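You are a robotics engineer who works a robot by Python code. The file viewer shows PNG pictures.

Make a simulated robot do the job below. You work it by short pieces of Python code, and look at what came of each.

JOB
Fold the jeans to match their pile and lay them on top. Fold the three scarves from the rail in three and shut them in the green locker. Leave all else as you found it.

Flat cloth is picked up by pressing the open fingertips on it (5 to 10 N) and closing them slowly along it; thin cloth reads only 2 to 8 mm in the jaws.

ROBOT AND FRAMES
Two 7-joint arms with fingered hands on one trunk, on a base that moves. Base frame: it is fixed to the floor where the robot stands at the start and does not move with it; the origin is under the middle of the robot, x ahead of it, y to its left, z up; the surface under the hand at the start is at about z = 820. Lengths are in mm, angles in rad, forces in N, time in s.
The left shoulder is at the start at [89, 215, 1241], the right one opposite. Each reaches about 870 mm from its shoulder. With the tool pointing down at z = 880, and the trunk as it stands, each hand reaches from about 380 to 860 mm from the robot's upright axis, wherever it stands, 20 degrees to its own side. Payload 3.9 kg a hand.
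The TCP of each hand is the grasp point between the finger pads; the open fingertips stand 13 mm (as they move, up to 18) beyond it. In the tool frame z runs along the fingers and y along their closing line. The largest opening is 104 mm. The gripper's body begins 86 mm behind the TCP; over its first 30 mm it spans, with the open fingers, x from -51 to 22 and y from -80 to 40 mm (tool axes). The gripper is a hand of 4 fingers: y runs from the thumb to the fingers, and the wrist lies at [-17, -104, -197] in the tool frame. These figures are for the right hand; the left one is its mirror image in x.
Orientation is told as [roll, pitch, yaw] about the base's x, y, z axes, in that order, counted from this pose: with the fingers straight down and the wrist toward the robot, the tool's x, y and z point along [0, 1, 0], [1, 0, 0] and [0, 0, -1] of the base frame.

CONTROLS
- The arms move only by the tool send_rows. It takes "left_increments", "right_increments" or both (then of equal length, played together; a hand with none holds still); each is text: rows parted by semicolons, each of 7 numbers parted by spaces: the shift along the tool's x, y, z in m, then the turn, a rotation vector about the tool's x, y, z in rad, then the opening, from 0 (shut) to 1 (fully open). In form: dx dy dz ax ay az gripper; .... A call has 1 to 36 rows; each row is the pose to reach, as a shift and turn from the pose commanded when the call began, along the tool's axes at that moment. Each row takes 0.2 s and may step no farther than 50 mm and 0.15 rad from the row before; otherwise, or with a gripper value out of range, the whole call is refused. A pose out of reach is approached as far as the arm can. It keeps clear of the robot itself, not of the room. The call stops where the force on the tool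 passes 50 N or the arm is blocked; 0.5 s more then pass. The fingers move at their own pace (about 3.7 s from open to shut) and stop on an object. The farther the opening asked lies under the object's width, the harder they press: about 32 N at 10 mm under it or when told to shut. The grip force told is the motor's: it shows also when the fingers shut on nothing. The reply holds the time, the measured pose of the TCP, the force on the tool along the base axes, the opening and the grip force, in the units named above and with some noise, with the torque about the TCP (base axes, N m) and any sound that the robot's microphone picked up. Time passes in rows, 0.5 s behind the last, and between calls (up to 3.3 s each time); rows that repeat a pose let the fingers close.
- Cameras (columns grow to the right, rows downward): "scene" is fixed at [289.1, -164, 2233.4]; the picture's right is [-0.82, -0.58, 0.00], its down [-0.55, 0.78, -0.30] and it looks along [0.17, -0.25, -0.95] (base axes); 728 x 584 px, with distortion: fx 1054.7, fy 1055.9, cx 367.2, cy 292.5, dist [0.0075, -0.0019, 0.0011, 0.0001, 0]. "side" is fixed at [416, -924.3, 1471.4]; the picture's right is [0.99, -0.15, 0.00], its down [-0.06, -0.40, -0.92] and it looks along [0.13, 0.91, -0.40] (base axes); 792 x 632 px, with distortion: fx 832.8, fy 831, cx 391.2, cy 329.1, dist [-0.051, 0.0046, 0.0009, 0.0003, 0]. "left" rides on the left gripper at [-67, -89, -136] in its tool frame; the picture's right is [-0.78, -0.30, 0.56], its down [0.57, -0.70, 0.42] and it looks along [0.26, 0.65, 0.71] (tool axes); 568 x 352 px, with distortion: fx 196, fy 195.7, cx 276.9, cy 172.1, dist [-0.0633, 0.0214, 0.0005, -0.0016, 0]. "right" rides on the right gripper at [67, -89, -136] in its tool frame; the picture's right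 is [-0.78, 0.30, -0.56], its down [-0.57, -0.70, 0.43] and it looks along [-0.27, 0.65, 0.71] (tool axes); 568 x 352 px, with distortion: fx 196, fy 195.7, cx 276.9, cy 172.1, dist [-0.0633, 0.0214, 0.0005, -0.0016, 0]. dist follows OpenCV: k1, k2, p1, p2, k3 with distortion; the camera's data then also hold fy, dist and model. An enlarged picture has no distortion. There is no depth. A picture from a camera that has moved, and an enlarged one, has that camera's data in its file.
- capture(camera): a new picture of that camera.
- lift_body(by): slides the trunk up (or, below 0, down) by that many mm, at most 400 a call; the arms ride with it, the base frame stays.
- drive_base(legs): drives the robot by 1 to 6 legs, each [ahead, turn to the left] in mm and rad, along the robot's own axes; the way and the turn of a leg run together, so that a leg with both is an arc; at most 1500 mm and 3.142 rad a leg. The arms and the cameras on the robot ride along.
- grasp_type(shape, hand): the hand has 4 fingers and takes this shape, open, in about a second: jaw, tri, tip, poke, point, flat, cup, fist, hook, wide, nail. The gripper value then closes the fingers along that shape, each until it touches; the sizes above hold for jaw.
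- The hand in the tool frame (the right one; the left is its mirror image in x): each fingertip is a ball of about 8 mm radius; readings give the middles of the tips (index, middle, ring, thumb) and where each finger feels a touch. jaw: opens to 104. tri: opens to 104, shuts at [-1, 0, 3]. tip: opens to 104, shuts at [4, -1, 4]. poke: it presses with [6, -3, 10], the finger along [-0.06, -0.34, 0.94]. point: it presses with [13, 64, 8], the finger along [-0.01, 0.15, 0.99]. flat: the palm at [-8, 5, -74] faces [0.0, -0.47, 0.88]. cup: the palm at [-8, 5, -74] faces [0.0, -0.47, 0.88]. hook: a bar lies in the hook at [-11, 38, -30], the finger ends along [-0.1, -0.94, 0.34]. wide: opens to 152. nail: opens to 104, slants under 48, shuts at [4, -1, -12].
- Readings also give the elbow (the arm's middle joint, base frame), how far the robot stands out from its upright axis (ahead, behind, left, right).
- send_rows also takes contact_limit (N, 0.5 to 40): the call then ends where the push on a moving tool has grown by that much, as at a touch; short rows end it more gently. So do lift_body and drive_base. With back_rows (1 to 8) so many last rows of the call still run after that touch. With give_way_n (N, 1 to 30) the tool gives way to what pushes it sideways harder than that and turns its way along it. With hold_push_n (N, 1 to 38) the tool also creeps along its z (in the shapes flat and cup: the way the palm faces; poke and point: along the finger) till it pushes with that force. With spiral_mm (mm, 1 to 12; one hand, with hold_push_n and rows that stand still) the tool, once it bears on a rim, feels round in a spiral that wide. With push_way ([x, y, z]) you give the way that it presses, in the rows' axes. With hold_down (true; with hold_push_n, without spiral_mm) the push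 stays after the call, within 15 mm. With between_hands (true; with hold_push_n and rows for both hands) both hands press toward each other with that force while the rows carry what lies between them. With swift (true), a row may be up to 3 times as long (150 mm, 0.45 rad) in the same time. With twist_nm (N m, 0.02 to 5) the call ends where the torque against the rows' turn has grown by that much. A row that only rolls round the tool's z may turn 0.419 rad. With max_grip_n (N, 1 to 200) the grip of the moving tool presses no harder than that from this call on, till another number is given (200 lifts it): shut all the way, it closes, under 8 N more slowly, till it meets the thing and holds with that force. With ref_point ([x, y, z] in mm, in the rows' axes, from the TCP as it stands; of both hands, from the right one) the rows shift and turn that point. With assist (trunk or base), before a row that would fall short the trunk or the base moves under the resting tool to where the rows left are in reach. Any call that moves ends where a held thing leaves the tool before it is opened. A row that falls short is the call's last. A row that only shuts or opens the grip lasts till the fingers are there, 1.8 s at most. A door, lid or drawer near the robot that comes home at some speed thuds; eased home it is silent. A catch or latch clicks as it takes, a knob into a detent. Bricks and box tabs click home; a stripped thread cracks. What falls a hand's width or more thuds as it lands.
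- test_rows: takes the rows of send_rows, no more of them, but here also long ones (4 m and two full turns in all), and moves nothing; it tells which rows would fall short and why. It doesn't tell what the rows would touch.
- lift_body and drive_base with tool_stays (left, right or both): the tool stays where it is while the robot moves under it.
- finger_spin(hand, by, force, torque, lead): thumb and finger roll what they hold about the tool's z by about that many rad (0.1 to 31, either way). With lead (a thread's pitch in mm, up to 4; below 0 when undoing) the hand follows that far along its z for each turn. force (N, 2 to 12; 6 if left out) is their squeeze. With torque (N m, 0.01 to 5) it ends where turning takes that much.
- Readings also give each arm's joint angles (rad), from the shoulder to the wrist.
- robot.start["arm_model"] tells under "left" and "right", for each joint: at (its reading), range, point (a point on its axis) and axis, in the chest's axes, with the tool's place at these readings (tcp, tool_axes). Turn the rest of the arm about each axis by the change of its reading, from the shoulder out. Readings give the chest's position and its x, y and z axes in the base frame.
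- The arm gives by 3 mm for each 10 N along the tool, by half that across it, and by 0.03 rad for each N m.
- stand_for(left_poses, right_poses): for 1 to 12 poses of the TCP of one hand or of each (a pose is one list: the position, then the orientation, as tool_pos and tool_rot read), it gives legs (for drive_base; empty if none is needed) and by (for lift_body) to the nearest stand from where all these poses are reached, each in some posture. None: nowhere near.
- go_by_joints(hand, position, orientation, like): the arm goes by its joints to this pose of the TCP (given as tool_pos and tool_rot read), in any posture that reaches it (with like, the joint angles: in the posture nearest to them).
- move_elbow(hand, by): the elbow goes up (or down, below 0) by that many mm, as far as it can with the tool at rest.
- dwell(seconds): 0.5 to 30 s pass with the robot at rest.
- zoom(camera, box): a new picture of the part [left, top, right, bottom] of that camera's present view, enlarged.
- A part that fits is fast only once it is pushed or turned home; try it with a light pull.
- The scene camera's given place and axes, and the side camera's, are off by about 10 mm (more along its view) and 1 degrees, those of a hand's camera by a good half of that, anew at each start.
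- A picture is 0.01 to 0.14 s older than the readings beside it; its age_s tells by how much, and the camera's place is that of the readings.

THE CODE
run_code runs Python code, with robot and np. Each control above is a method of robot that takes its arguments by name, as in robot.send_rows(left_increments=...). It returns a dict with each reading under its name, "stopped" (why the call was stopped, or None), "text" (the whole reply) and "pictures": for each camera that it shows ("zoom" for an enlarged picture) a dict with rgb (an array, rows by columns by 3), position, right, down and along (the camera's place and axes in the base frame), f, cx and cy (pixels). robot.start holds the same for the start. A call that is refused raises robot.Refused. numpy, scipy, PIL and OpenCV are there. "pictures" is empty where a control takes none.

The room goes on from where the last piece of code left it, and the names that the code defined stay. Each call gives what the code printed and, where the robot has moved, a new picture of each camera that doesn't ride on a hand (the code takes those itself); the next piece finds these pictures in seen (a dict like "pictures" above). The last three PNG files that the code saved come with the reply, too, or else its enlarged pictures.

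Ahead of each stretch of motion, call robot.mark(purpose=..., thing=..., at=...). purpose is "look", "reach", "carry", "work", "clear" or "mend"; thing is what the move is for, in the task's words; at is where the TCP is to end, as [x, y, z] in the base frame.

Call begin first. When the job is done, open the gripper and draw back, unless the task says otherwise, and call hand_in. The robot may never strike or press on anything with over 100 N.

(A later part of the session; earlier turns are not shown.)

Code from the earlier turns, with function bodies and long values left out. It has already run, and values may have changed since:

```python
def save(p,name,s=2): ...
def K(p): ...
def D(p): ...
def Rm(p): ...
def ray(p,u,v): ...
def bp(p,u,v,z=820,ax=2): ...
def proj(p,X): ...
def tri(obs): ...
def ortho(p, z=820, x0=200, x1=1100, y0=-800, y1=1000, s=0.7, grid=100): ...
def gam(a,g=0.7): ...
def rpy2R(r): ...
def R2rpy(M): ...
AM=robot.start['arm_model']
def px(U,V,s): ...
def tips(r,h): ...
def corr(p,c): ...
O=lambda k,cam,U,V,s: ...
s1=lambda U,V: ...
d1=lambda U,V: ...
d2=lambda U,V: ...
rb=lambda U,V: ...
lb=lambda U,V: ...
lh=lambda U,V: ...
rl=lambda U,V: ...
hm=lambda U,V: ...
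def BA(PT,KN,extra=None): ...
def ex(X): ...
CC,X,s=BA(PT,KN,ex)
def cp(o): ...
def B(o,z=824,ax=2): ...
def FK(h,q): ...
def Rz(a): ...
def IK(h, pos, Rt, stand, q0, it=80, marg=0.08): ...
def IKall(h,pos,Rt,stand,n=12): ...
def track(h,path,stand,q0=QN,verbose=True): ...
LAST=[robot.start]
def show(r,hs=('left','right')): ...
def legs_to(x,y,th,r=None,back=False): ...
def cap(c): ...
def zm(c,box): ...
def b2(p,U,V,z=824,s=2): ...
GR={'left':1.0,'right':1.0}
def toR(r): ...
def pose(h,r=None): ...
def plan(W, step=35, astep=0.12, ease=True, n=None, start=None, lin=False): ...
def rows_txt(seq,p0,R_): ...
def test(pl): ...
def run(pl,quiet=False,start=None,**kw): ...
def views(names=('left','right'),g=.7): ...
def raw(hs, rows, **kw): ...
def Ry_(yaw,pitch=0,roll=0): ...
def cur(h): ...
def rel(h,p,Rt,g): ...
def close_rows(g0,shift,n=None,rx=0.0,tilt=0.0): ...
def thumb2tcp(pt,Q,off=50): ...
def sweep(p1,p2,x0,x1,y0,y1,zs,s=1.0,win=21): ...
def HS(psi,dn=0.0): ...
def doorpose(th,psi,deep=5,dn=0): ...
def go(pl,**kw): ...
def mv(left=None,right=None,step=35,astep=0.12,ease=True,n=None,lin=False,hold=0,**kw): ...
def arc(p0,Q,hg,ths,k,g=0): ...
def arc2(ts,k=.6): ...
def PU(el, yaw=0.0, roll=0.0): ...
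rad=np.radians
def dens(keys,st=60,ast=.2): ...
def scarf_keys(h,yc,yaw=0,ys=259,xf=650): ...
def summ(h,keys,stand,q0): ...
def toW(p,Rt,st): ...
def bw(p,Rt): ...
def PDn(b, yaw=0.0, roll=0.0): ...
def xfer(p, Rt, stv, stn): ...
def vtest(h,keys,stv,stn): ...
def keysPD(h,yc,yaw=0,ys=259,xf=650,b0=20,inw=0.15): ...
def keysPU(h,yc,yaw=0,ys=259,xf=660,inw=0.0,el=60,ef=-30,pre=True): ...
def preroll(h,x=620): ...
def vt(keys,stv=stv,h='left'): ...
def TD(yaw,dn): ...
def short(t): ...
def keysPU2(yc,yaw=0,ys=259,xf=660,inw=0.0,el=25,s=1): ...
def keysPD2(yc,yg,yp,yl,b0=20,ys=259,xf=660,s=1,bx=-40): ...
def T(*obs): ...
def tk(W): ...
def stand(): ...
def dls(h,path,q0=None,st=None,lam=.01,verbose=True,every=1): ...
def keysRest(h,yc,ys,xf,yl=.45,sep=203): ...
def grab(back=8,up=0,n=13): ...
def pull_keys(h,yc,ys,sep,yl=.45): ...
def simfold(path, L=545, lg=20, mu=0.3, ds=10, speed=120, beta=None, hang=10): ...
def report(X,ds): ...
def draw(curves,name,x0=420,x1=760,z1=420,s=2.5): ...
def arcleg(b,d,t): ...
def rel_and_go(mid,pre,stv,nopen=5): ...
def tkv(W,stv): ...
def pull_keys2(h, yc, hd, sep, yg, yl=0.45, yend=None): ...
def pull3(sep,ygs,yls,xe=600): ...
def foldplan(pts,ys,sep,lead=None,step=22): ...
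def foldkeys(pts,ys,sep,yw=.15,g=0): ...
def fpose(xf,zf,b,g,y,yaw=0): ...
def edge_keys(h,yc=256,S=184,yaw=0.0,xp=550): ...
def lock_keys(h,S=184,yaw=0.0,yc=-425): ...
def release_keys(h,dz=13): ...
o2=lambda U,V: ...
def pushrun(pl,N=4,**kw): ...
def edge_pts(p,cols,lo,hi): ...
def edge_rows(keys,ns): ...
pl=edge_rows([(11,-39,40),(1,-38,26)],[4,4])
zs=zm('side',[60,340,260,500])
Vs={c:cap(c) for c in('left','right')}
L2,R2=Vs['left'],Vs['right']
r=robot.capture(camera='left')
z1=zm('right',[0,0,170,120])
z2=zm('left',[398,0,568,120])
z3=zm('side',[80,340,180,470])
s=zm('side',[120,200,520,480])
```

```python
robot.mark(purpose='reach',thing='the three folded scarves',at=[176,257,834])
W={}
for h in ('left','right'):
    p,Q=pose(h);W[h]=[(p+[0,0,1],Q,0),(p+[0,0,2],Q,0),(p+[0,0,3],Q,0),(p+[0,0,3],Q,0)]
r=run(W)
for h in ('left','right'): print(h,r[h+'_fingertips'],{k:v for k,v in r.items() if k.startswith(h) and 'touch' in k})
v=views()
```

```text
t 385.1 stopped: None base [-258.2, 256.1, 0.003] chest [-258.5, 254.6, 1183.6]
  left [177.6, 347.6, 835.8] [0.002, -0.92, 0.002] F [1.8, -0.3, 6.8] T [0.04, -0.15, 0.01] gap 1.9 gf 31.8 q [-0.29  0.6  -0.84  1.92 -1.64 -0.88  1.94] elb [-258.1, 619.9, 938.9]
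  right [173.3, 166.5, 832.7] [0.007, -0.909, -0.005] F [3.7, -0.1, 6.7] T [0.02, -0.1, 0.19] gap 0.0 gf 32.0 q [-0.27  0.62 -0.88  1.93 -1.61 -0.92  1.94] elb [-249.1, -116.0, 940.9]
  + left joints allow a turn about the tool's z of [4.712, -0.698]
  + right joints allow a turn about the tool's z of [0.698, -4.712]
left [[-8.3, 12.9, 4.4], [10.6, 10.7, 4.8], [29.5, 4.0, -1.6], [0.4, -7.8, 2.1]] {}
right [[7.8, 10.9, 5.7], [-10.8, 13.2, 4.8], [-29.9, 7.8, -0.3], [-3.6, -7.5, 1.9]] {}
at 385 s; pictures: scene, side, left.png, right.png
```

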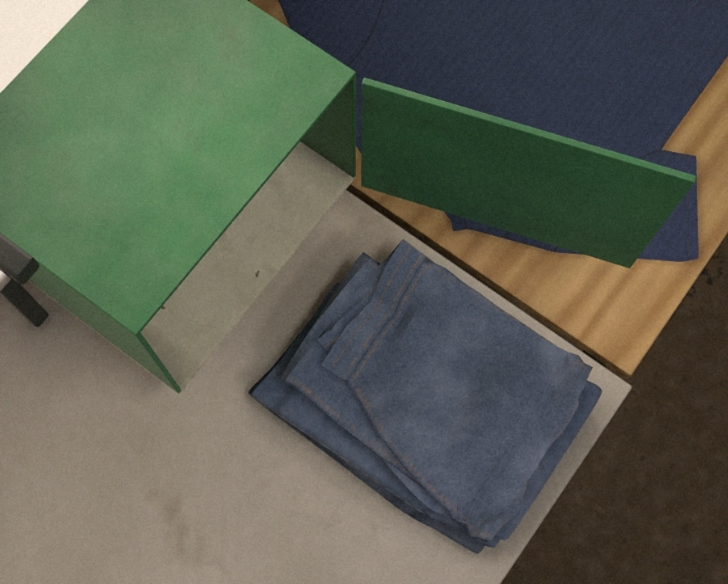

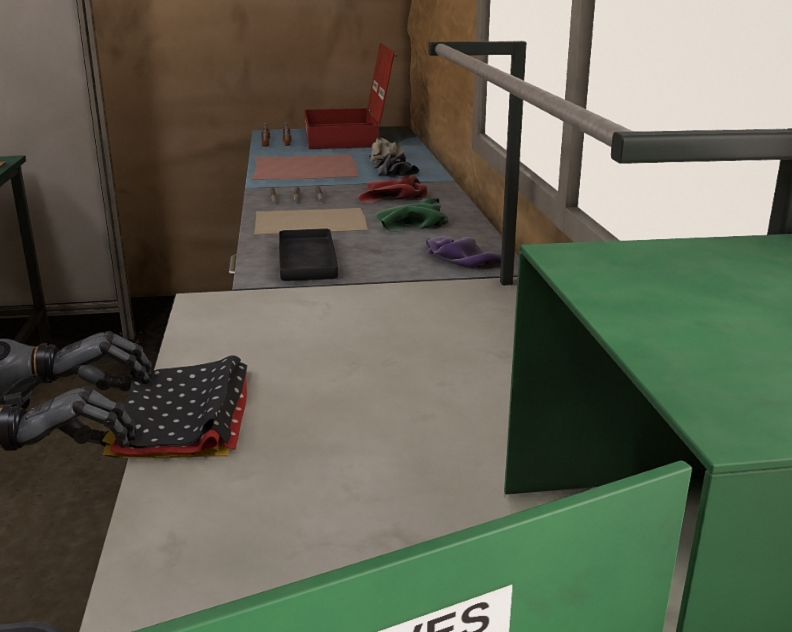

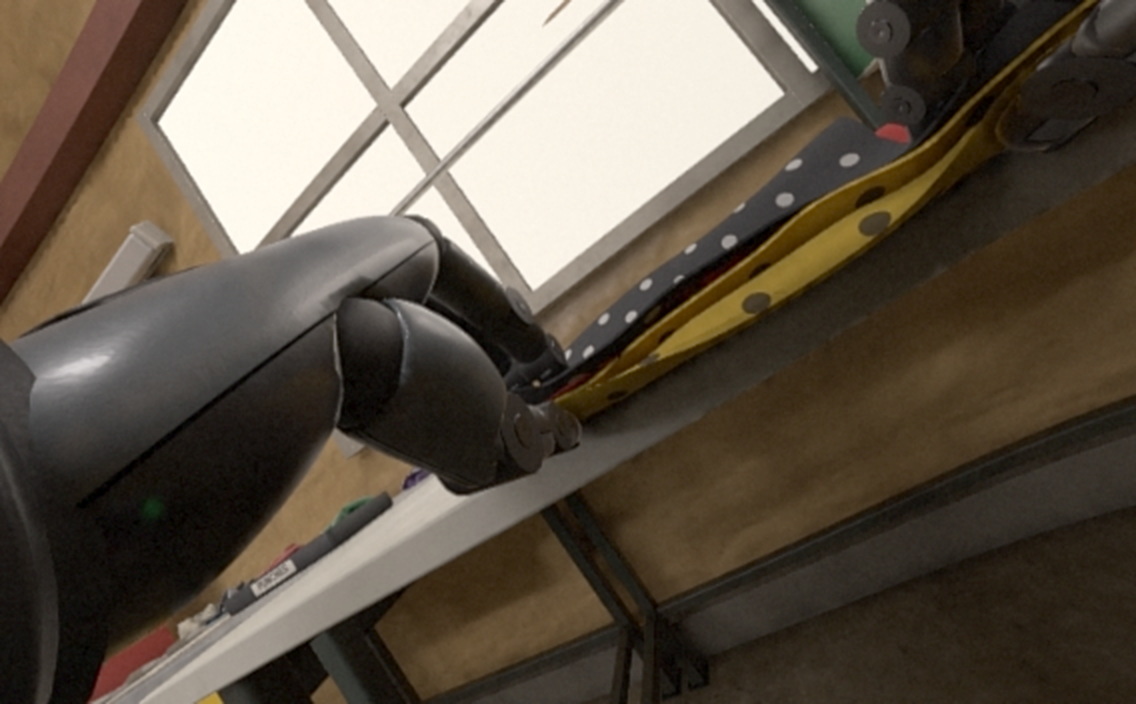

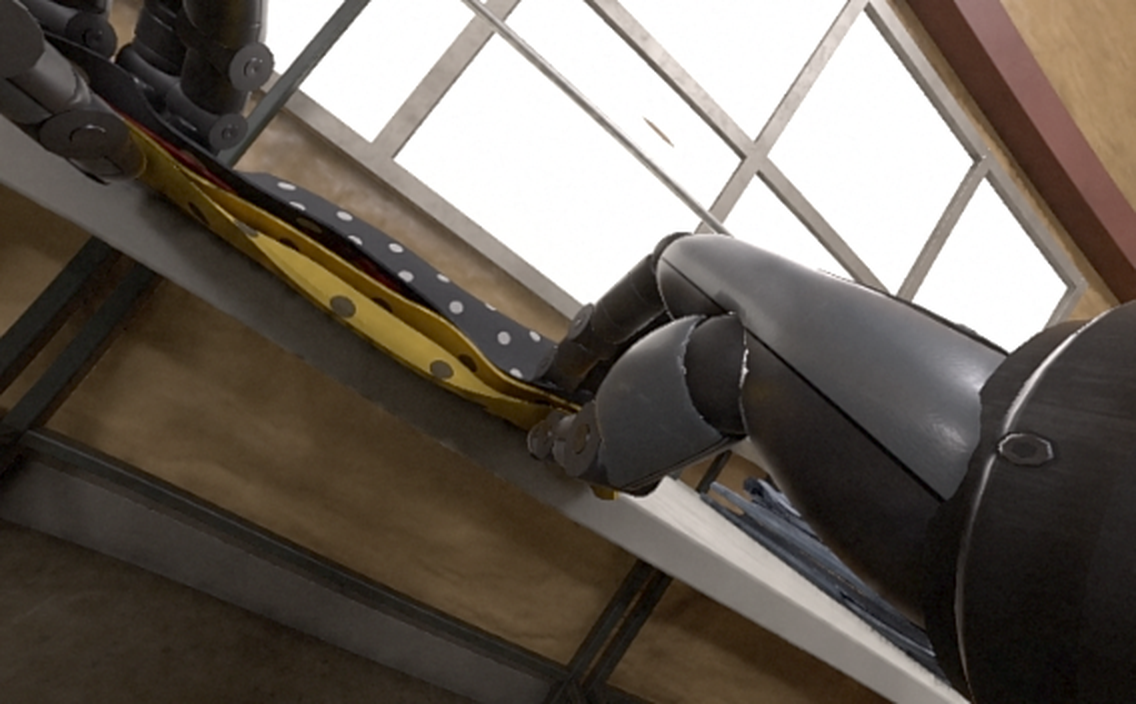

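```python
W={}
for h in ('left','right'):
    p,Q=pose(h);y=p[1]
    W[h]=[([p[0]+1,y,852],PDn(rad(-39)),0),([200,y,905],PDn(rad(-43)),0),([250,y,975],PDn(rad(-45)),0),([285,y,1030],PDn(rad(-45)),0)]
pl=plan(W,step=16,astep=.06)
print(len(pl['left']))
robot.mark(purpose='carry',thing='the three folded scarves',at=[285,257,1030])
r=go(pl)
for h in ('left','right'): print(h,r[h+'_fingertips'])
v=views()
s=zm('side',[40,130,400,490]); save(s,'side.png',1.3)
```

```text
16
t 389.1 stopped: None base [-258.2, 256.1, 0.003] chest [-257.9, 254.7, 1183.6]
  left [287.0, 347.5, 1025.7] [-0.002, -0.778, 0.004] F [0.0, -0.5, -0.8] T [0.0, -0.03, 0.02] gap 1.9 gf 31.9 q [ 0.09  0.37 -0.67  2.26 -0.69 -1.07  0.91] elb [-138.1, 565.0, 911.1]
  right [286.9, 166.4, 1025.9] [-0.012, -0.776, 0.01] F [1.4, -0.3, 0.2] T [0.04, 0.16, 0.14] gap 0.0 gf 31.8 q [ 0.12  0.41 -0.69  2.26 -0.68 -1.1   0.94] elb [-129.0, -64.0, 914.9]
  + left joints allow a turn about the tool's z of [5.76, -0.349]
  + right joints allow a turn about the tool's z of [0.349, -5.76]
left [[-8.0, 11.0, 3.5], [10.6, 10.7, 4.8], [30.8, 1.2, -1.9], [0.5, -7.7, 1.7]]
right [[8.0, 9.9, 4.4], [-11.6, 13.0, 5.2], [-29.9, 7.8, -0.3], [-3.6, -7.5, 1.9]]
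at 390 s; pictures: scene, side, left.png, right.png, side.png
```

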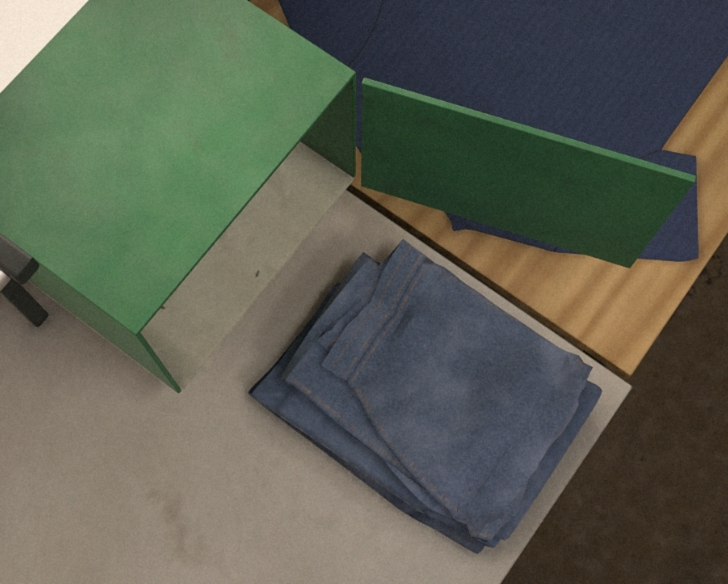

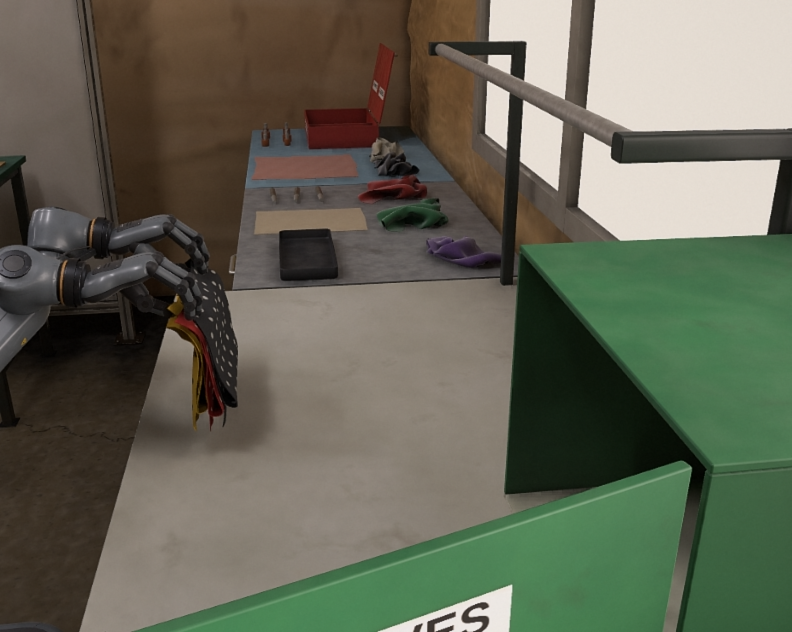

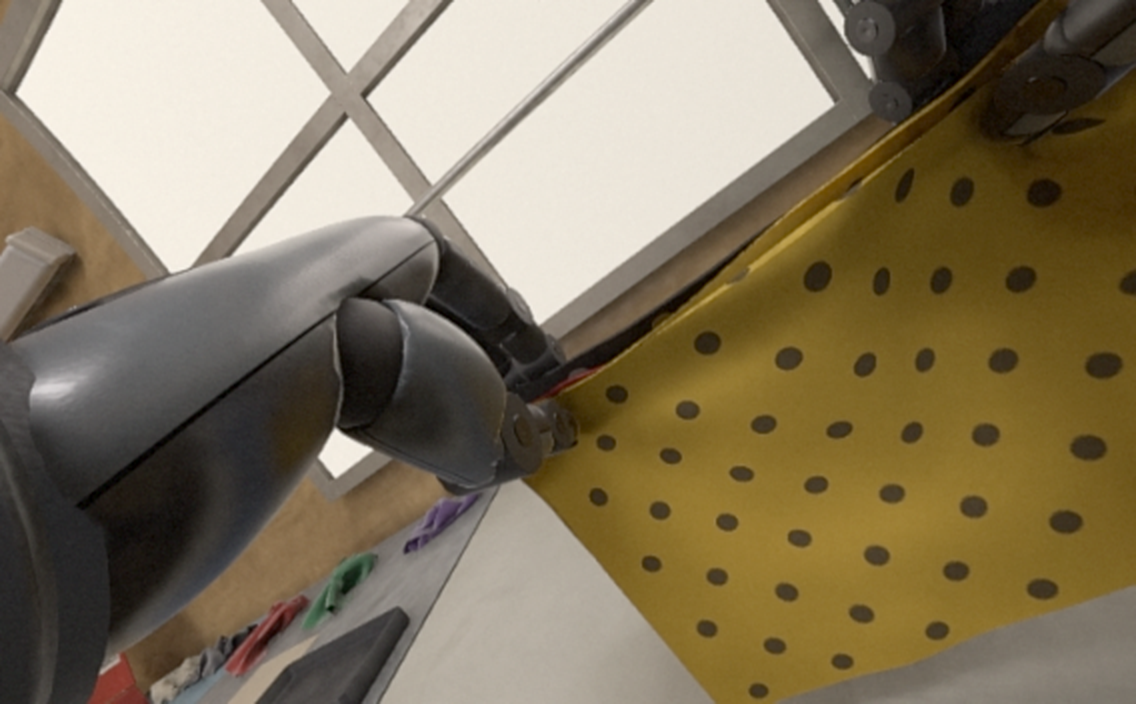

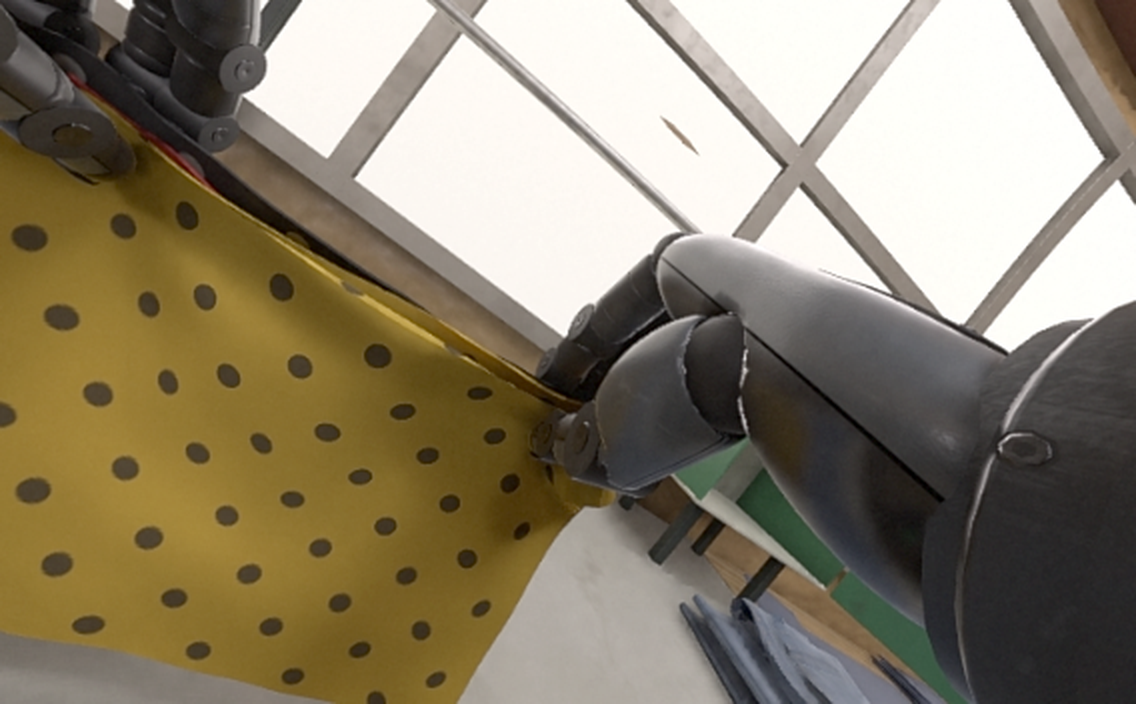

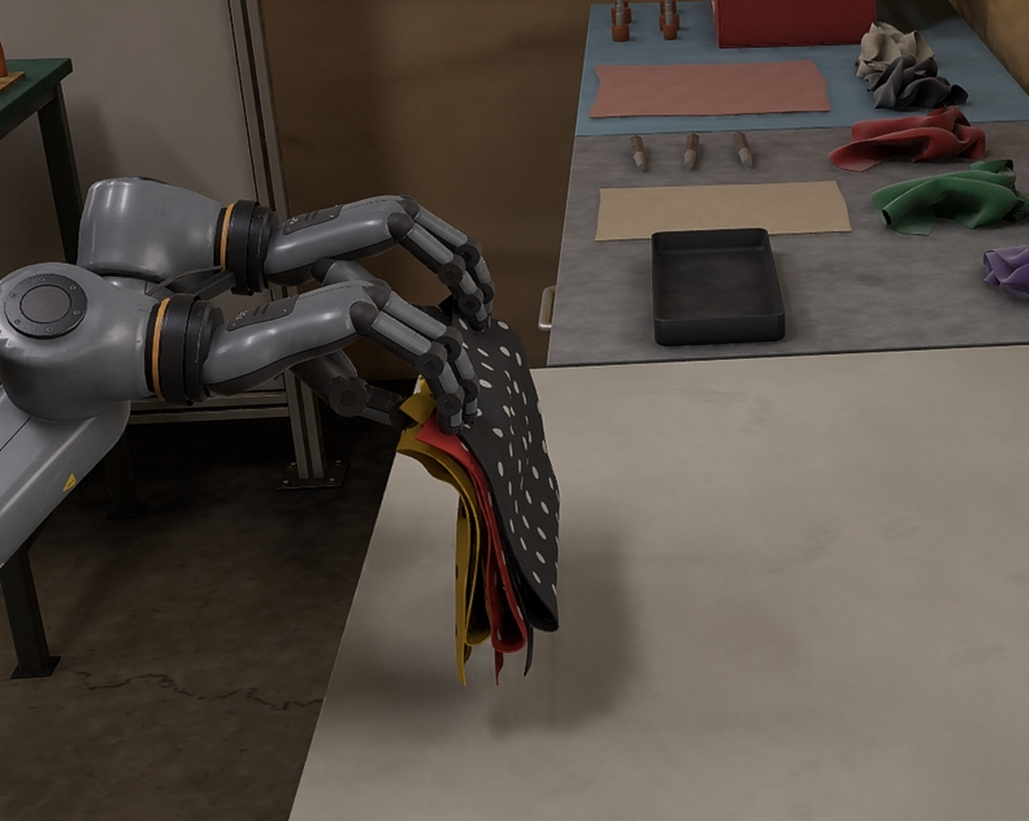

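```python
def P2(p,u,v,sc,val,ax): 
    return bp(p,*px(u,v,sc),val,ax).round(0)
for nm,(u,v_) in dict(ybot=(461,686),rbot=(497,685),kbot=(528,675),kloop=(555,628),ytop=(398,450),rtop=(418,438),tip=(455,425)).items():
    print(nm,P2(s,u,v_,1.3,125,1),P2(s,u,v_,1.3,140,1))
sc=cap('scene');sd=cap('side')
z1=zm('scene',[100,40,420,420]);save(z1,'a.png',1.5)
z2=zm('side',[480,220,792,632]);save(gam(z2['rgb'],.6),'b.png',1.5)
print(z1['rgb'].shape,z2['rgb'].shape)
```

```text
ybot [282. 125. 861.] [280. 140. 853.]
rbot [305. 125. 860.] [303. 140. 851.]
kbot [324. 125. 866.] [323. 140. 857.]
kloop [344. 125. 898.] [343. 140. 890.]
ytop [ 262.  125. 1026.] [ 259.  140. 1019.]
rtop [ 274.  125. 1033.] [ 272.  140. 1026.]
tip [ 296.  125. 1039.] [ 295.  140. 1033.]
(581, 728, 3) (632, 792, 3)
at 390 s; pictures: a.png, b.png
```

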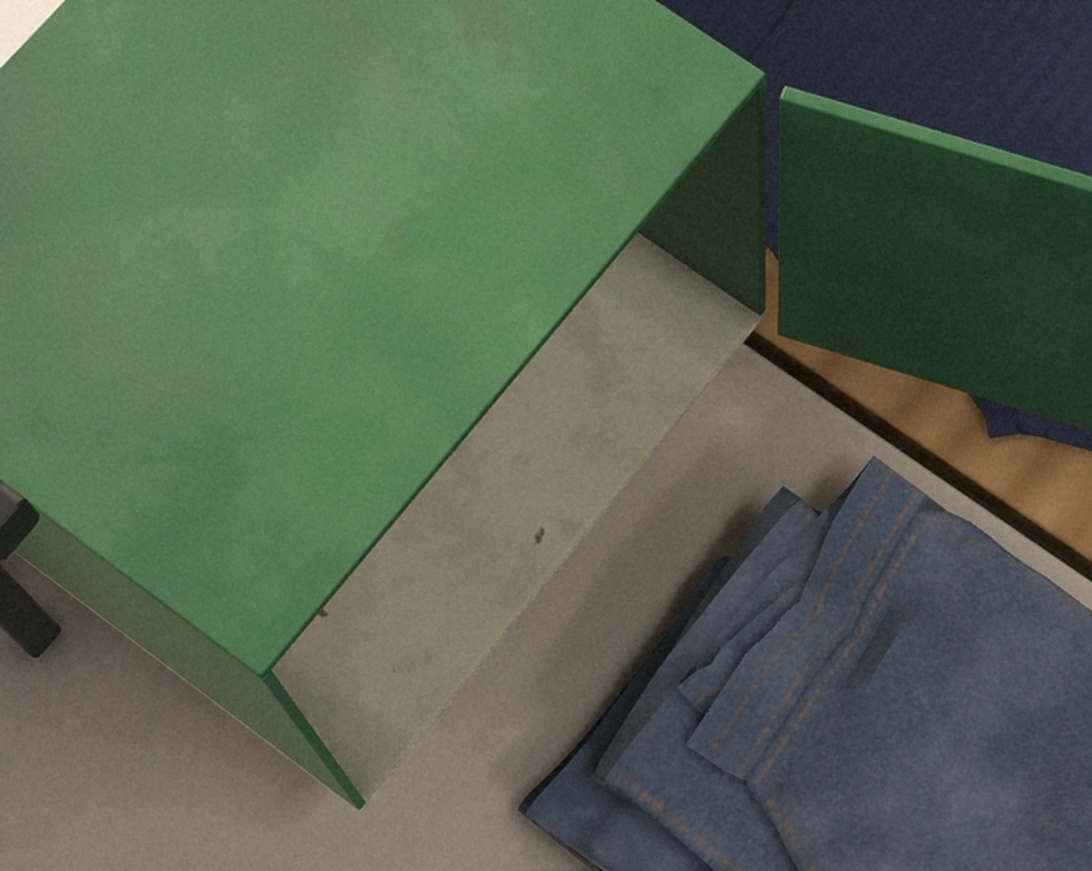

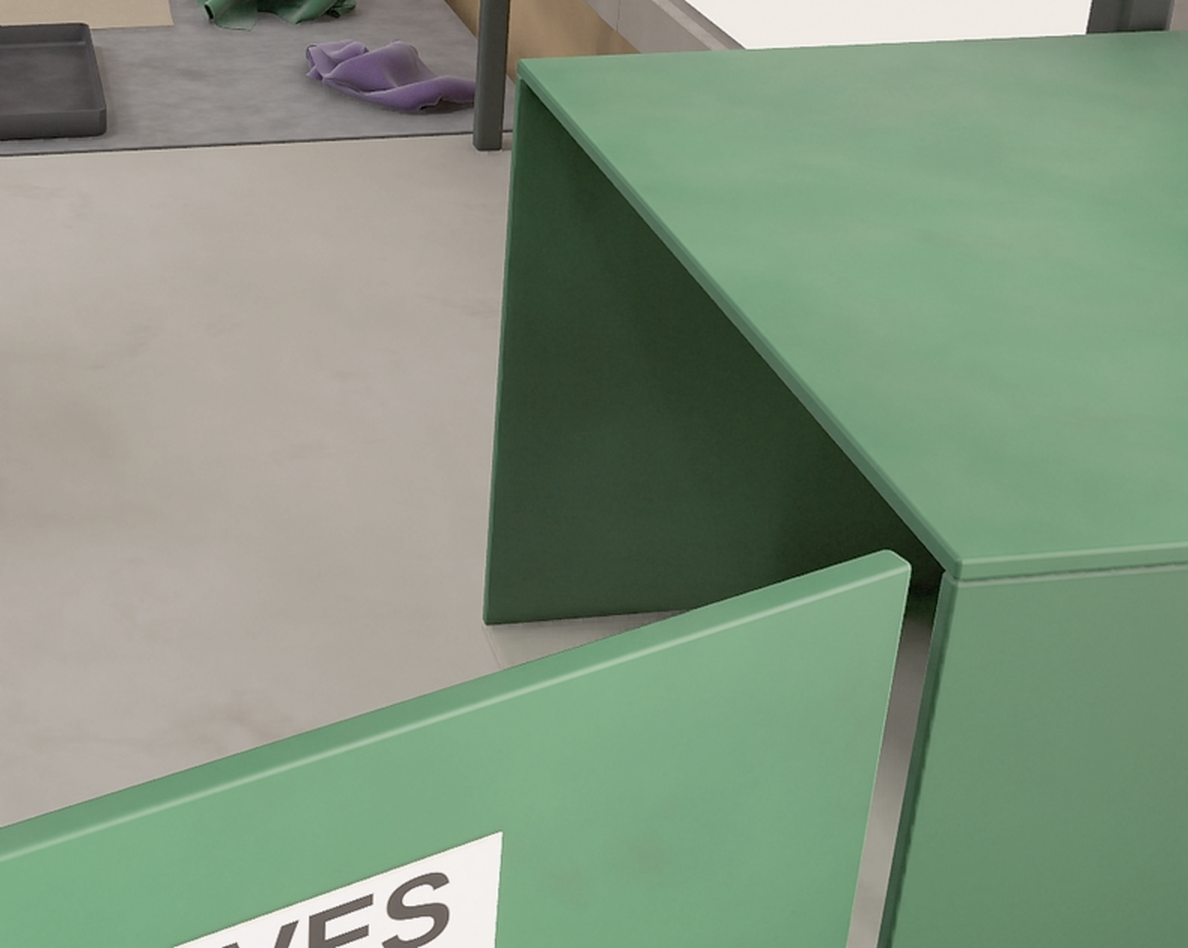

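```python
print('TL',T((z1,262,676,1.5),(z2,519,62,1.5)))
print('TR',T((z1,765,74,1.5),(z2,958,565,1.5)))
print('BL',T((z1,362,806,1.5),(z2,486,625,1.5)))
print('door top hinge side',T((z1,786,88,1.5),(z2,893,551,1.5)))
for z in (975,985,995):
    print(z,'BL',P2(z1,364,803,1.5,z,2),'BR',P2(z1,760,314,1.5,z,2),'floor R deep',P2(z1,638,234,1.5,z,2))
print(CC.keys())
```

```text
TL (array([ 628.8, -247. , 1241.2]), [0.3, 0.3])
TR (array([ 623.1, -604.5, 1241.6]), [0.2, 0.2])
BL (array([ 629.8, -247.9,  977.1]), [0.7, 0.7])
door top hinge side (array([ 609.2, -602.3, 1245.3]), [0.8, 0.8])
975 BL [ 631. -250.  975.] BR [ 625. -601.  975.] floor R deep [ 711. -600.  975.]
985 BL [ 629. -249.  985.] BR [ 623. -597.  985.] floor R deep [ 708. -597.  985.]
995 BL [ 626. -248.  995.] BR [ 620. -594.  995.] floor R deep [ 704. -593.  995.]
dict_keys(['scene', 'side', 'left', 'right'])
at 390 s; pictures: none, as the robot has not moved
```

```python
def segd(P,A,B):
    P,A,B=map(lambda a:np.array(a,float),(P,A,B));t=np.clip((P-A)@(B-A)/((B-A)@(B-A)),0,1);return np.linalg.norm(P-A-t*(B-A))
DA,DB=(612,-602),(275,-700)
def clear(o):
    # o: dls output entries; returns min clearances (door, jeans, locker edges) of upper arm/forearm axes minus radii
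    cd=cj=cl=1e9
    for q,e,pts,ax in o:
        for A,B,ra,rb in ((pts[1],pts[3],60,60),(pts[3],pts[5],60,50)):
            for t in np.linspace(0,1,12):
                P=A+(B-A)*t;r_=ra+(rb-ra)*t
                dz=max(0,973-P[2],P[2]-1245);cd=min(cd,np.hypot(segd(P[:2],DA,DB),dz)-r_)
                d=np.maximum(0,np.maximum(np.array([223,-592,800])-P,P-np.array([565,-322,930])));cj=min(cj,np.linalg.norm(d)-r_)
                cl=min(cl,segd(P[:2],(629,-253),(900,-257))-r_,segd(P[:2],(623,-598),(900,-602))-r_)
    return round(cd),round(cj),round(cl)
KEY=[(560,1158,-24),(700,1152,-20),(825,1150,-20),(812,1125,-24),(780,1075,-33),(725,1028,-44),(680,1007,-50),(700,1007,-50),(620,1030,-50)]
def kp(h,keys=KEY,S=182,yc=-425,yaw=0.0):
    s_=1 if h=='left' else -1
    return [(np.array([x,yc+s_*S/2,z],float),PDn(rad(b),yaw)) for x,z,b in keys]
def dens(h,ks,st):
    p0,Q0=xfer(*pose(h),stand(),st)
    pl=plan({h:[(p,Q,0) for p,Q in ks]},step=25,start={h:(p0,Q0)})[h]
    return [(p,Q) for p,Q,g in pl]
for st in [(0,-350,0,1300),(20,-350,0,1330),(0,-300,-.1,1300),(20,-300,-.1,1330),(0,-250,-.2,1320),(20,-250,-.2,1320),(10,-200,-.28,1320)]:
    out=[]
    for h in ('left','right'):
        o=dls(h,dens(h,kp(h),st),st=st,verbose=False)
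        Q_=np.array([a[0] for a in o]);rg=np.array(AM[h]['range'])
        out.append((h[0],'e%.0f'%max(a[1] for a in o),clear(o),'marg',np.minimum(Q_-rg[:,0],rg[:,1]-Q_).min(0).round(2).tolist()))
    print(st);[print('   ',x) for x in out]
    print('    ',tkv({h:kp(h) for h in ('left','right')},st))
```

```text
(0, -350, 0, 1300)
    ('l', 'e0', (235, 101, 19), 'marg', [1.25, 0.48, 1.78, 0.3, 1.34, 0.97, 0.81])
    ('r', 'e0', (-26, 71, 18), 'marg', [1.02, 0.68, 1.91, 0.25, 1.12, 1.0, 0.61])
     every row is in reach
left 
(20, -350, 0, 1330)
    ('l', 'e0', (235, 105, 18), 'marg', [1.21, 0.48, 1.75, 0.31, 1.29, 0.99, 0.79])
    ('r', 'e0', (-34, 87, 18), 'marg', [0.93, 0.7, 1.91, 0.25, 1.09, 1.01, 0.58])
     every row is in reach
left 
(0, -300, -0.1, 1300)
    ('l', 'e0', (235, 103, 16), 'marg', [1.25, 0.47, 1.76, 0.31, 1.39, 0.96, 0.91])
    ('r', 'e1', (6, 66, 18), 'marg', [1.04, 0.53, 1.92, 0.25, 0.92, 1.01, 0.35])
     every row is in reach
left 
(20, -300, -0.1, 1330)
    ('l', 'e0', (235, 105, 16), 'marg', [1.22, 0.47, 1.73, 0.31, 1.34, 0.97, 0.88])
    ('r', 'e0', (-1, 83, 18), 'marg', [0.95, 0.62, 1.91, 0.26, 0.92, 1.03, 0.35])
     every row is in reach
left 
(0, -250, -0.2, 1320)
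    ('l', 'e0', (235, 105, 13), 'marg', [1.25, 0.44, 1.75, 0.32, 1.38, 0.93, 0.89])
    ('r', 'e0', (20, 82, 18), 'marg', [1.06, 0.1, 1.87, 0.26, 1.58, 1.02, 1.59])
     every row is in reach
left 
(20, -250, -0.2, 1320)
    ('l', 'e0', (235, 105, 12), 'marg', [1.24, 0.46, 1.72, 0.31, 1.39, 0.9, 0.97])
    ('r', 'e0', (20, 76, 18), 'marg', [1.0, 0.1, 1.88, 0.25, 1.57, 1.02, 1.57])
     every row is in reach
left 
(10, -200, -0.28, 1320)
    ('l', 'e0', (235, 106, 11), 'marg', [1.25, 0.41, 1.73, 0.32, 1.39, 0.82, 0.96])
    ('r', 'e0', (20, 81, 18), 'marg', [1.11, 0.21, 1.78, 0.26, 1.85, 1.03, 1.54])
     every row is in reach
left
at 390 s; pictures: scene, side
```

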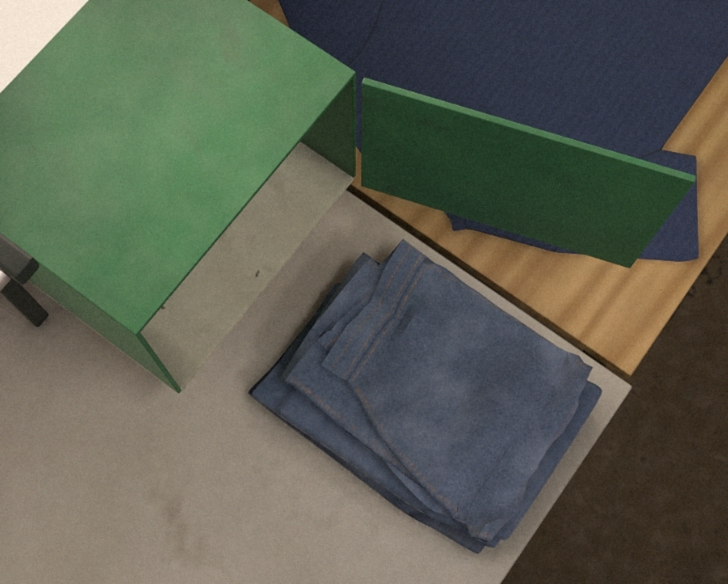

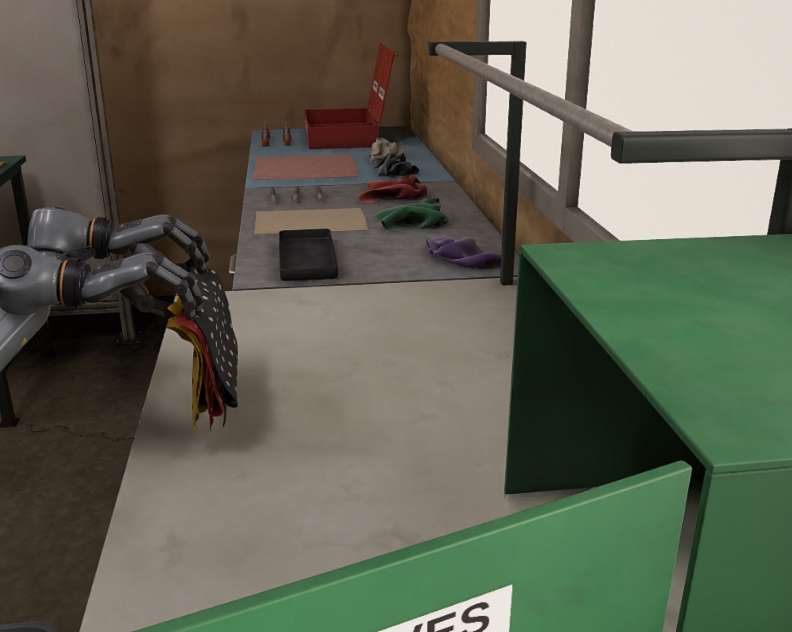

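```python
from scipy.optimize import least_squares
ST=(-15,-262,-.18,1320)
KEY2=[(520,1160,-36)]+KEY[1:]
for h in ('left','right'):
    o=dls(h,dens(h,kp(h,KEY2),ST),st=ST,every=5);print(clear(o))
print(tkv({h:kp(h,KEY2) for h in ('left','right')},ST))
b0=stand()
outl=np.array([[545+65,134],[545+65,-134],[545,150],[545,-150],[330,165],[330,-165],[125,375],[125,-385]])
def simlegs(legs):
    b=b0;m=1e9;ml=1e9
    for d,t in legs:
        for f in np.linspace(0,1,25):
            c=arcleg(b,d*f,t*f);P=(Rz(c[2])[:2,:2]@outl.T).T+c[:2]
            m=min(m,min(segd(p,DA,DB) for p in P));ml=min(ml,min(segd(p,(629,-247),(623,-604)) for p in P))
        b=arcleg(b,d,t)
    return np.array(b[:3]),m,ml
for a1,d3,th in [(40,120,-1.45),(40,150,-1.5),(40,80,-1.42),(0,120,-1.5),(0,200,-1.55),(0,100,-1.55)]:
    f=lambda x:(simlegs([[a1,th],[x[0],0],[d3,ST[2]-th],[x[1],0]])[0][:2]-ST[:2])
    x=least_squares(f,[350,100]).x
    print(a1,d3,th,x.round(0),simlegs([[a1,th],[x[0],0],[d3,ST[2]-th],[x[1],0]]))
```

```text
l [ 531. -286. 1162.] e0 [ 0.1   0.32 -0.73  2.21 -0.81 -1.09  0.96] elb [ 159.    6. 1043.] wr [ 321. -238. 1222.] ax6z -0.82
   l [ 564. -334. 1157.] e0 [ 0.23  0.22 -0.8   1.84 -1.25 -1.1   1.35] elb [ 191.  -33. 1046.] wr [ 341. -317. 1164.] ax6z -0.97
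   l [ 716. -334. 1152.] e0 [ 0.57  0.27 -0.7   1.28 -1.39 -0.93  1.83] elb [ 284.  -49. 1095.] wr [ 495. -317. 1121.] ax6z -0.93
   l [ 821. -334. 1141.] e0 [ 0.88  0.21 -0.7   0.74 -1.43 -0.81  2.14] elb [ 341.  -96. 1156.] wr [ 599. -317. 1118.] ax6z -0.81
   l [ 743. -334. 1041.] e0 [ 0.57  0.14 -0.61  1.08 -1.14 -0.79  1.65] elb [ 276.  -83. 1090.] wr [ 526. -317. 1089.] ax6z -0.99
   l [ 693. -334. 1011.] e0 [ 0.43  0.09 -0.59  1.28 -0.96 -0.86  1.38] elb [ 237.  -83. 1066.] wr [ 486. -317. 1094.] ax6z -0.96
   l [ 620. -334. 1030.] e0 [ 0.24  0.09 -0.66  1.57 -0.99 -0.97  1.26] elb [ 187.  -69. 1044.] wr [ 414. -317. 1113.] ax6z -0.93
(235, 106, 16)
   r [ 505. -464. 1162.] e0 [ 0.07  0.47 -0.64  2.27 -0.65 -1.01  0.96] elb [  39. -614. 1056.] wr [ 291. -448. 1223.] ax6z 0.82
   r [ 565. -516. 1157.] e0 [ 0.01  0.42 -0.37  1.99 -0.79 -0.35  1.13] elb [  26. -604. 1052.] wr [ 342. -533. 1167.] ax6z 0.90
   r [ 703. -516. 1152.] e0 [ 0.4  -0.28  0.2   1.34 -1.05  0.26  0.78] elb [ 157. -435. 1072.] wr [ 483. -533. 1121.] ax6z 0.67
   r [ 825. -516. 1150.] e0 [ 1.   -0.21  0.65  0.59 -0.75  0.44  0.25] elb [ 275. -452. 1176.] wr [ 605. -533. 1119.] ax6z 0.23
   r [ 758. -516. 1053.] e0 [ 0.57 -0.12  0.13  0.97 -1.03  0.07  0.91] elb [ 200. -478. 1092.] wr [ 539. -533. 1090.] ax6z 0.79
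   r [ 700. -516. 1007.] e0 [ 0.46  0.39 -0.56  1.29 -0.55 -0.36  1.17] elb [ 155. -603. 1087.] wr [ 493. -533. 1091.] ax6z 0.90
   r [ 620. -516. 1030.] e0 [ 0.25  0.56 -0.6   1.69 -0.48 -0.52  1.14] elb [  89. -645. 1082.] wr [ 414. -533. 1113.] ax6z 0.89
(20, 84, 18)
every row is in reach
left 
40 120 -1.45 [398.  91.] (array([ -15.   , -262.   ,   -0.177]), np.float64(9.984415314464774), np.float64(22.08356905524694))
40 150 -1.5 [372.  97.] (array([ -15.   , -262.   ,   -0.177]), np.float64(16.420572148083654), np.float64(22.083569055246915))
40 80 -1.42 [427.  99.] (array([ -15.   , -262.   ,   -0.177]), np.float64(8.147387106159407), np.float64(22.08356905524694))
0 120 -1.5 [410. 140.] (array([ -15.   , -262.   ,   -0.177]), np.float64(39.99096487193357), np.float64(22.083569055246837))
0 200 -1.55 [356. 116.] (array([ -15.   , -262.   ,   -0.177]), np.float64(40.0598804070827), np.float64(22.083569055246915))
0 100 -1.55 [416. 176.] (array([ -15.   , -262.   ,   -0.177]), np.float64(62.09764209012371), np.float64(22.083569055246965))
at 390 s; pictures: scene, side
```

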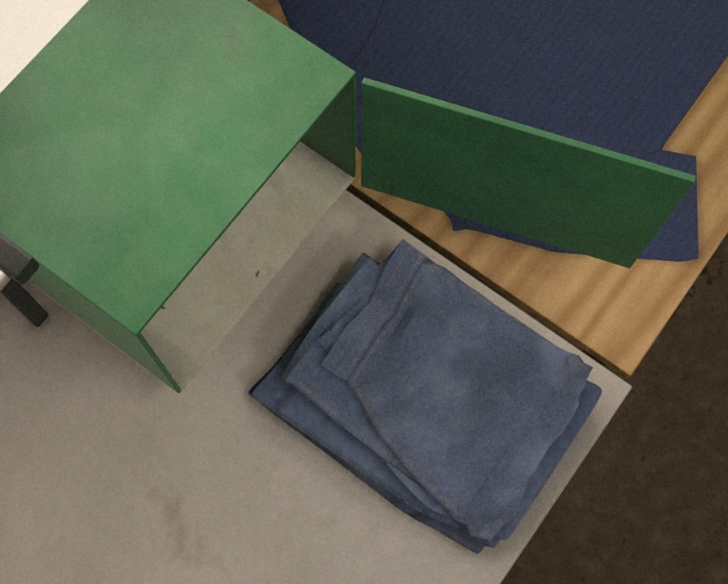

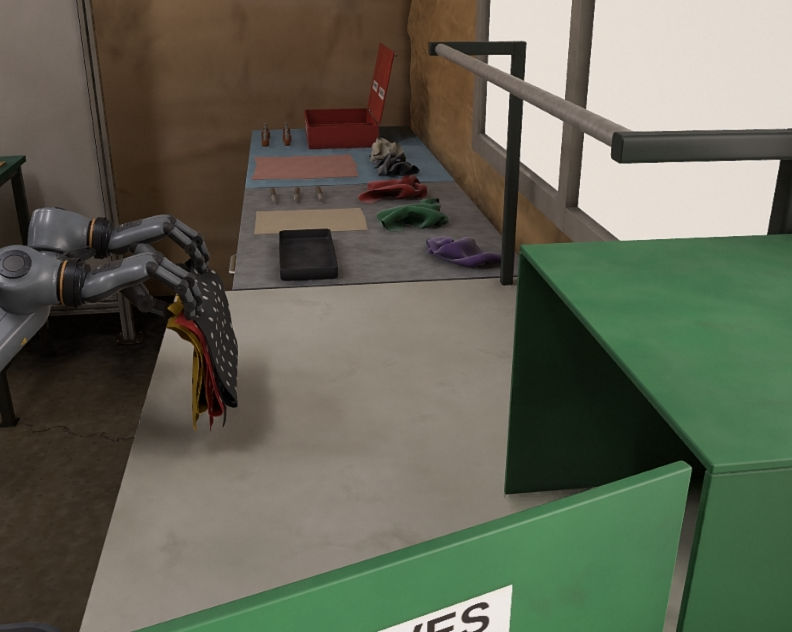

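```python
ST=(-15,-262,-.18,1300)
robot.mark(purpose='carry',thing='the three folded scarves',at=[520,-360,1145])
r=show(robot.lift_body(by=118))
b0=stand()
th=-1.58;d3=70
f=lambda x:(simlegs([[0,th],[x[0],0],[d3,ST[2]-th],[x[1],0]])[0][:2]-ST[:2])
x=least_squares(f,[350,100]).x;print(x,simlegs([[0,th],[x[0],0],[d3,ST[2]-th],[x[1],0]]))
r=show(robot.drive_base(legs=[[0,th],[float(x[0]),0]]))
v=views()
```

```text
t 391.8 stopped: None base [-258.2, 256.1, 0.003] chest [-257.2, 254.6, 1301.6]
  left [287.9, 348.0, 1142.9] [-0.002, -0.778, 0.004] F [0.2, -0.8, -0.6] T [0.02, 0.0, 0.06] gap 1.9 gf 31.9 q [ 0.09  0.38 -0.67  2.26 -0.69 -1.07  0.92] elb [-137.0, 567.0, 1030.1]
  right [287.4, 166.4, 1143.0] [-0.012, -0.776, 0.01] F [1.6, -0.6, -0.6] T [0.07, 0.08, 0.18] gap 0.0 gf 31.7 q [ 0.11  0.41 -0.69  2.26 -0.69 -1.1   0.94] elb [-128.9, -63.9, 1033.0]
[430.647 206.909] (array([ -15.   , -262.   ,   -0.177]), np.float64(76.55837653276052), np.float64(22.08356905524694))
t 406.3 stopped: None base [-259.0, -176.8, -1.575] chest [-259.4, -177.3, 1301.5]
  left [-171.4, -723.2, 1143.6] [-0.005, -0.779, -1.58] F [-0.7, 0.2, -0.2] T [0.05, -0.01, 0.07] gap 1.9 gf 32.0 q [ 0.09  0.38 -0.67  2.26 -0.68 -1.07  0.92] elb [51.9, -301.0, 1030.0]
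  right [-352.4, -720.9, 1143.8] [-0.002, -0.779, -1.574] F [-0.9, -1.4, -0.6] T [0.05, -0.07, 0.27] gap 0.0 gf 32.1 q [ 0.11  0.41 -0.69  2.26 -0.68 -1.09  0.94] elb [-578.9, -302.0, 1033.0]
at 407 s; pictures: scene, side, left.png, right.png
```

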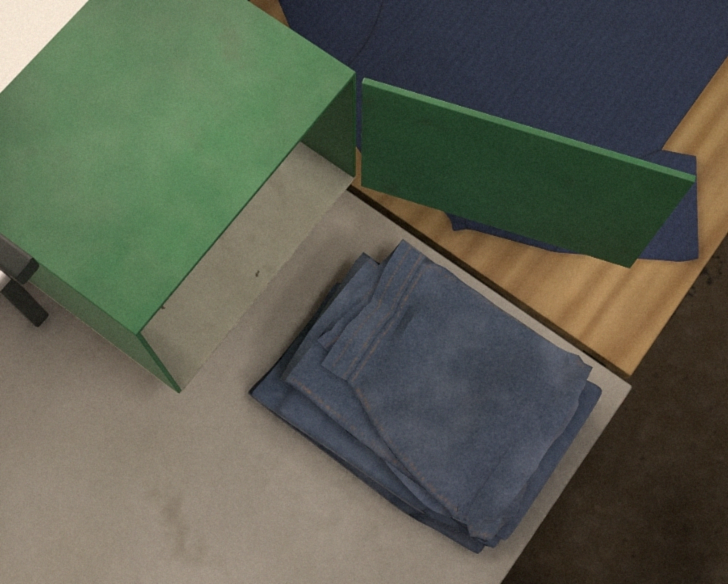

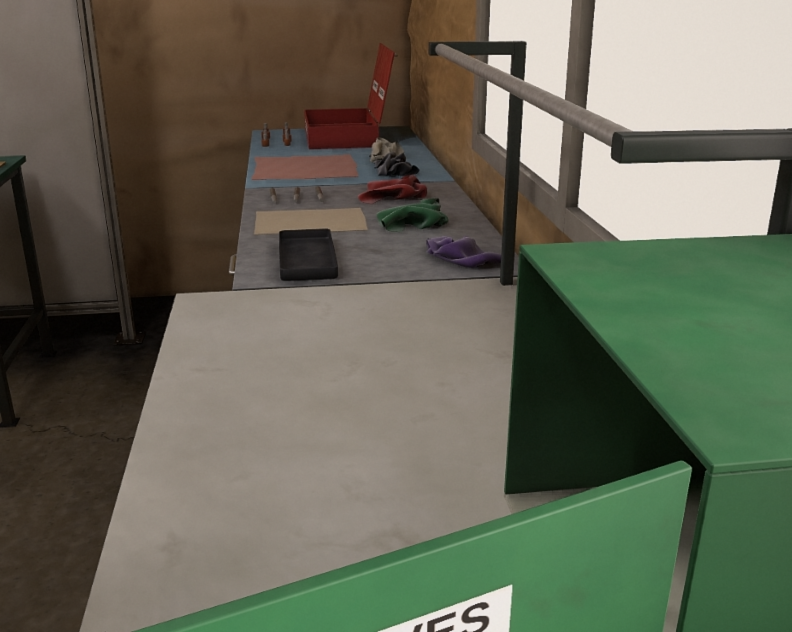

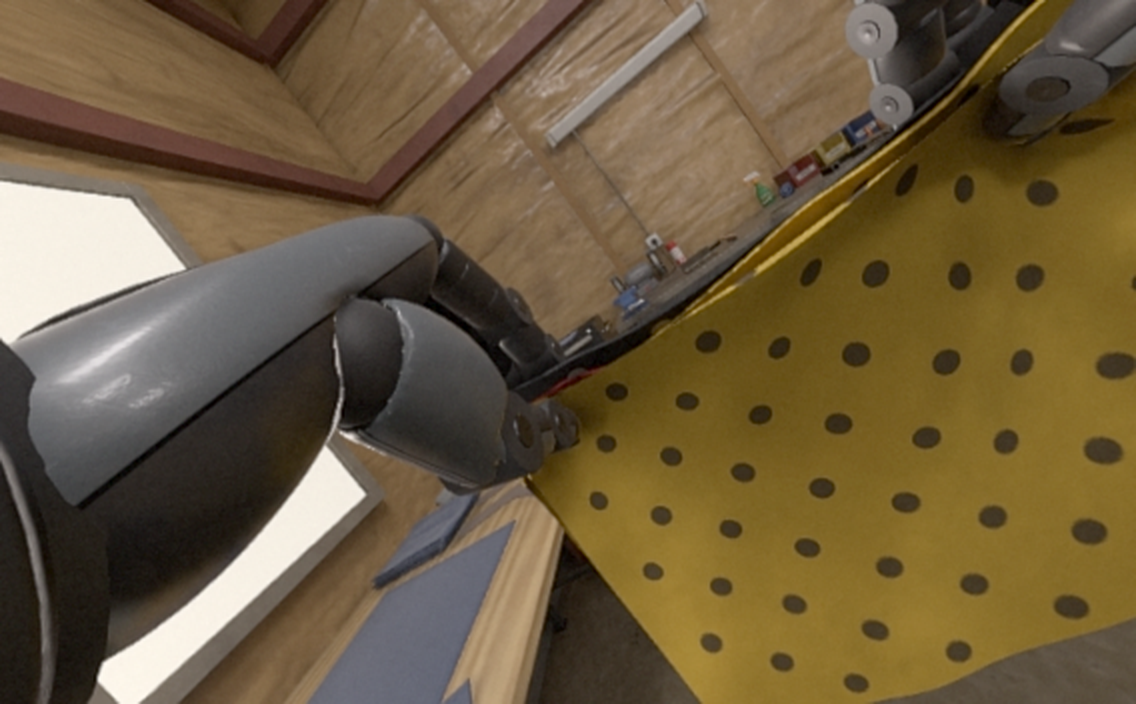

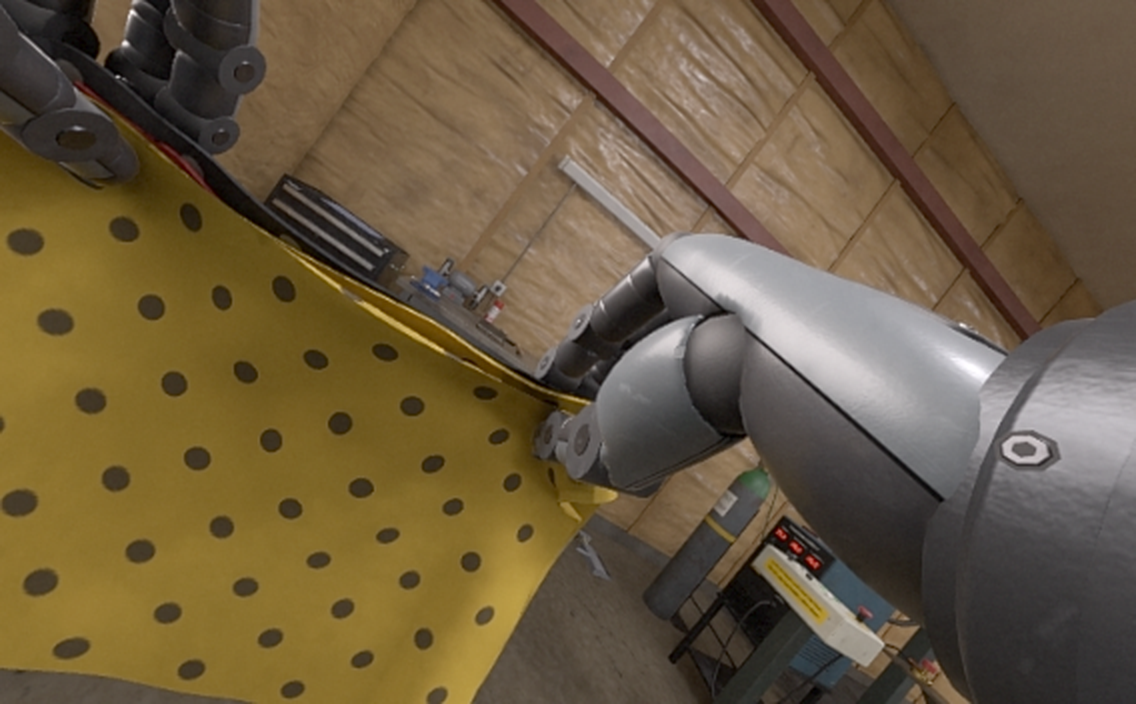

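```python
b0=stand()
legs=[[70,1.39],[195,0]]
print(simlegs(legs))
r=show(robot.drive_base(legs=legs))
v=views()
```

```text
(array([ -26.632, -262.882,   -0.185]), np.float64(75.00957910412335), np.float64(31.600250748474974))
t 418.4 stopped: None base [-24.1, -265.7, -0.201] chest [-27.6, -265.8, 1301.4]
  left [524.8, -282.5, 1143.1] [-0.004, -0.778, -0.201] F [-0.2, -0.6, -0.6] T [0.02, -0.01, 0.04] gap 1.4 gf 32.1 q [ 0.09  0.38 -0.67  2.26 -0.68 -1.07  0.92] elb [152.0, 16.9, 1029.9]
  right [489.0, -460.2, 1144.1] [0.0, -0.778, -0.195] F [1.0, -0.7, -0.6] T [0.07, 0.07, 0.13] gap 0.0 gf 31.5 q [ 0.11  0.4  -0.69  2.26 -0.68 -1.09  0.94] elb [35.0, -603.2, 1032.9]
at 419 s; pictures: scene, side, left.png, right.png
```

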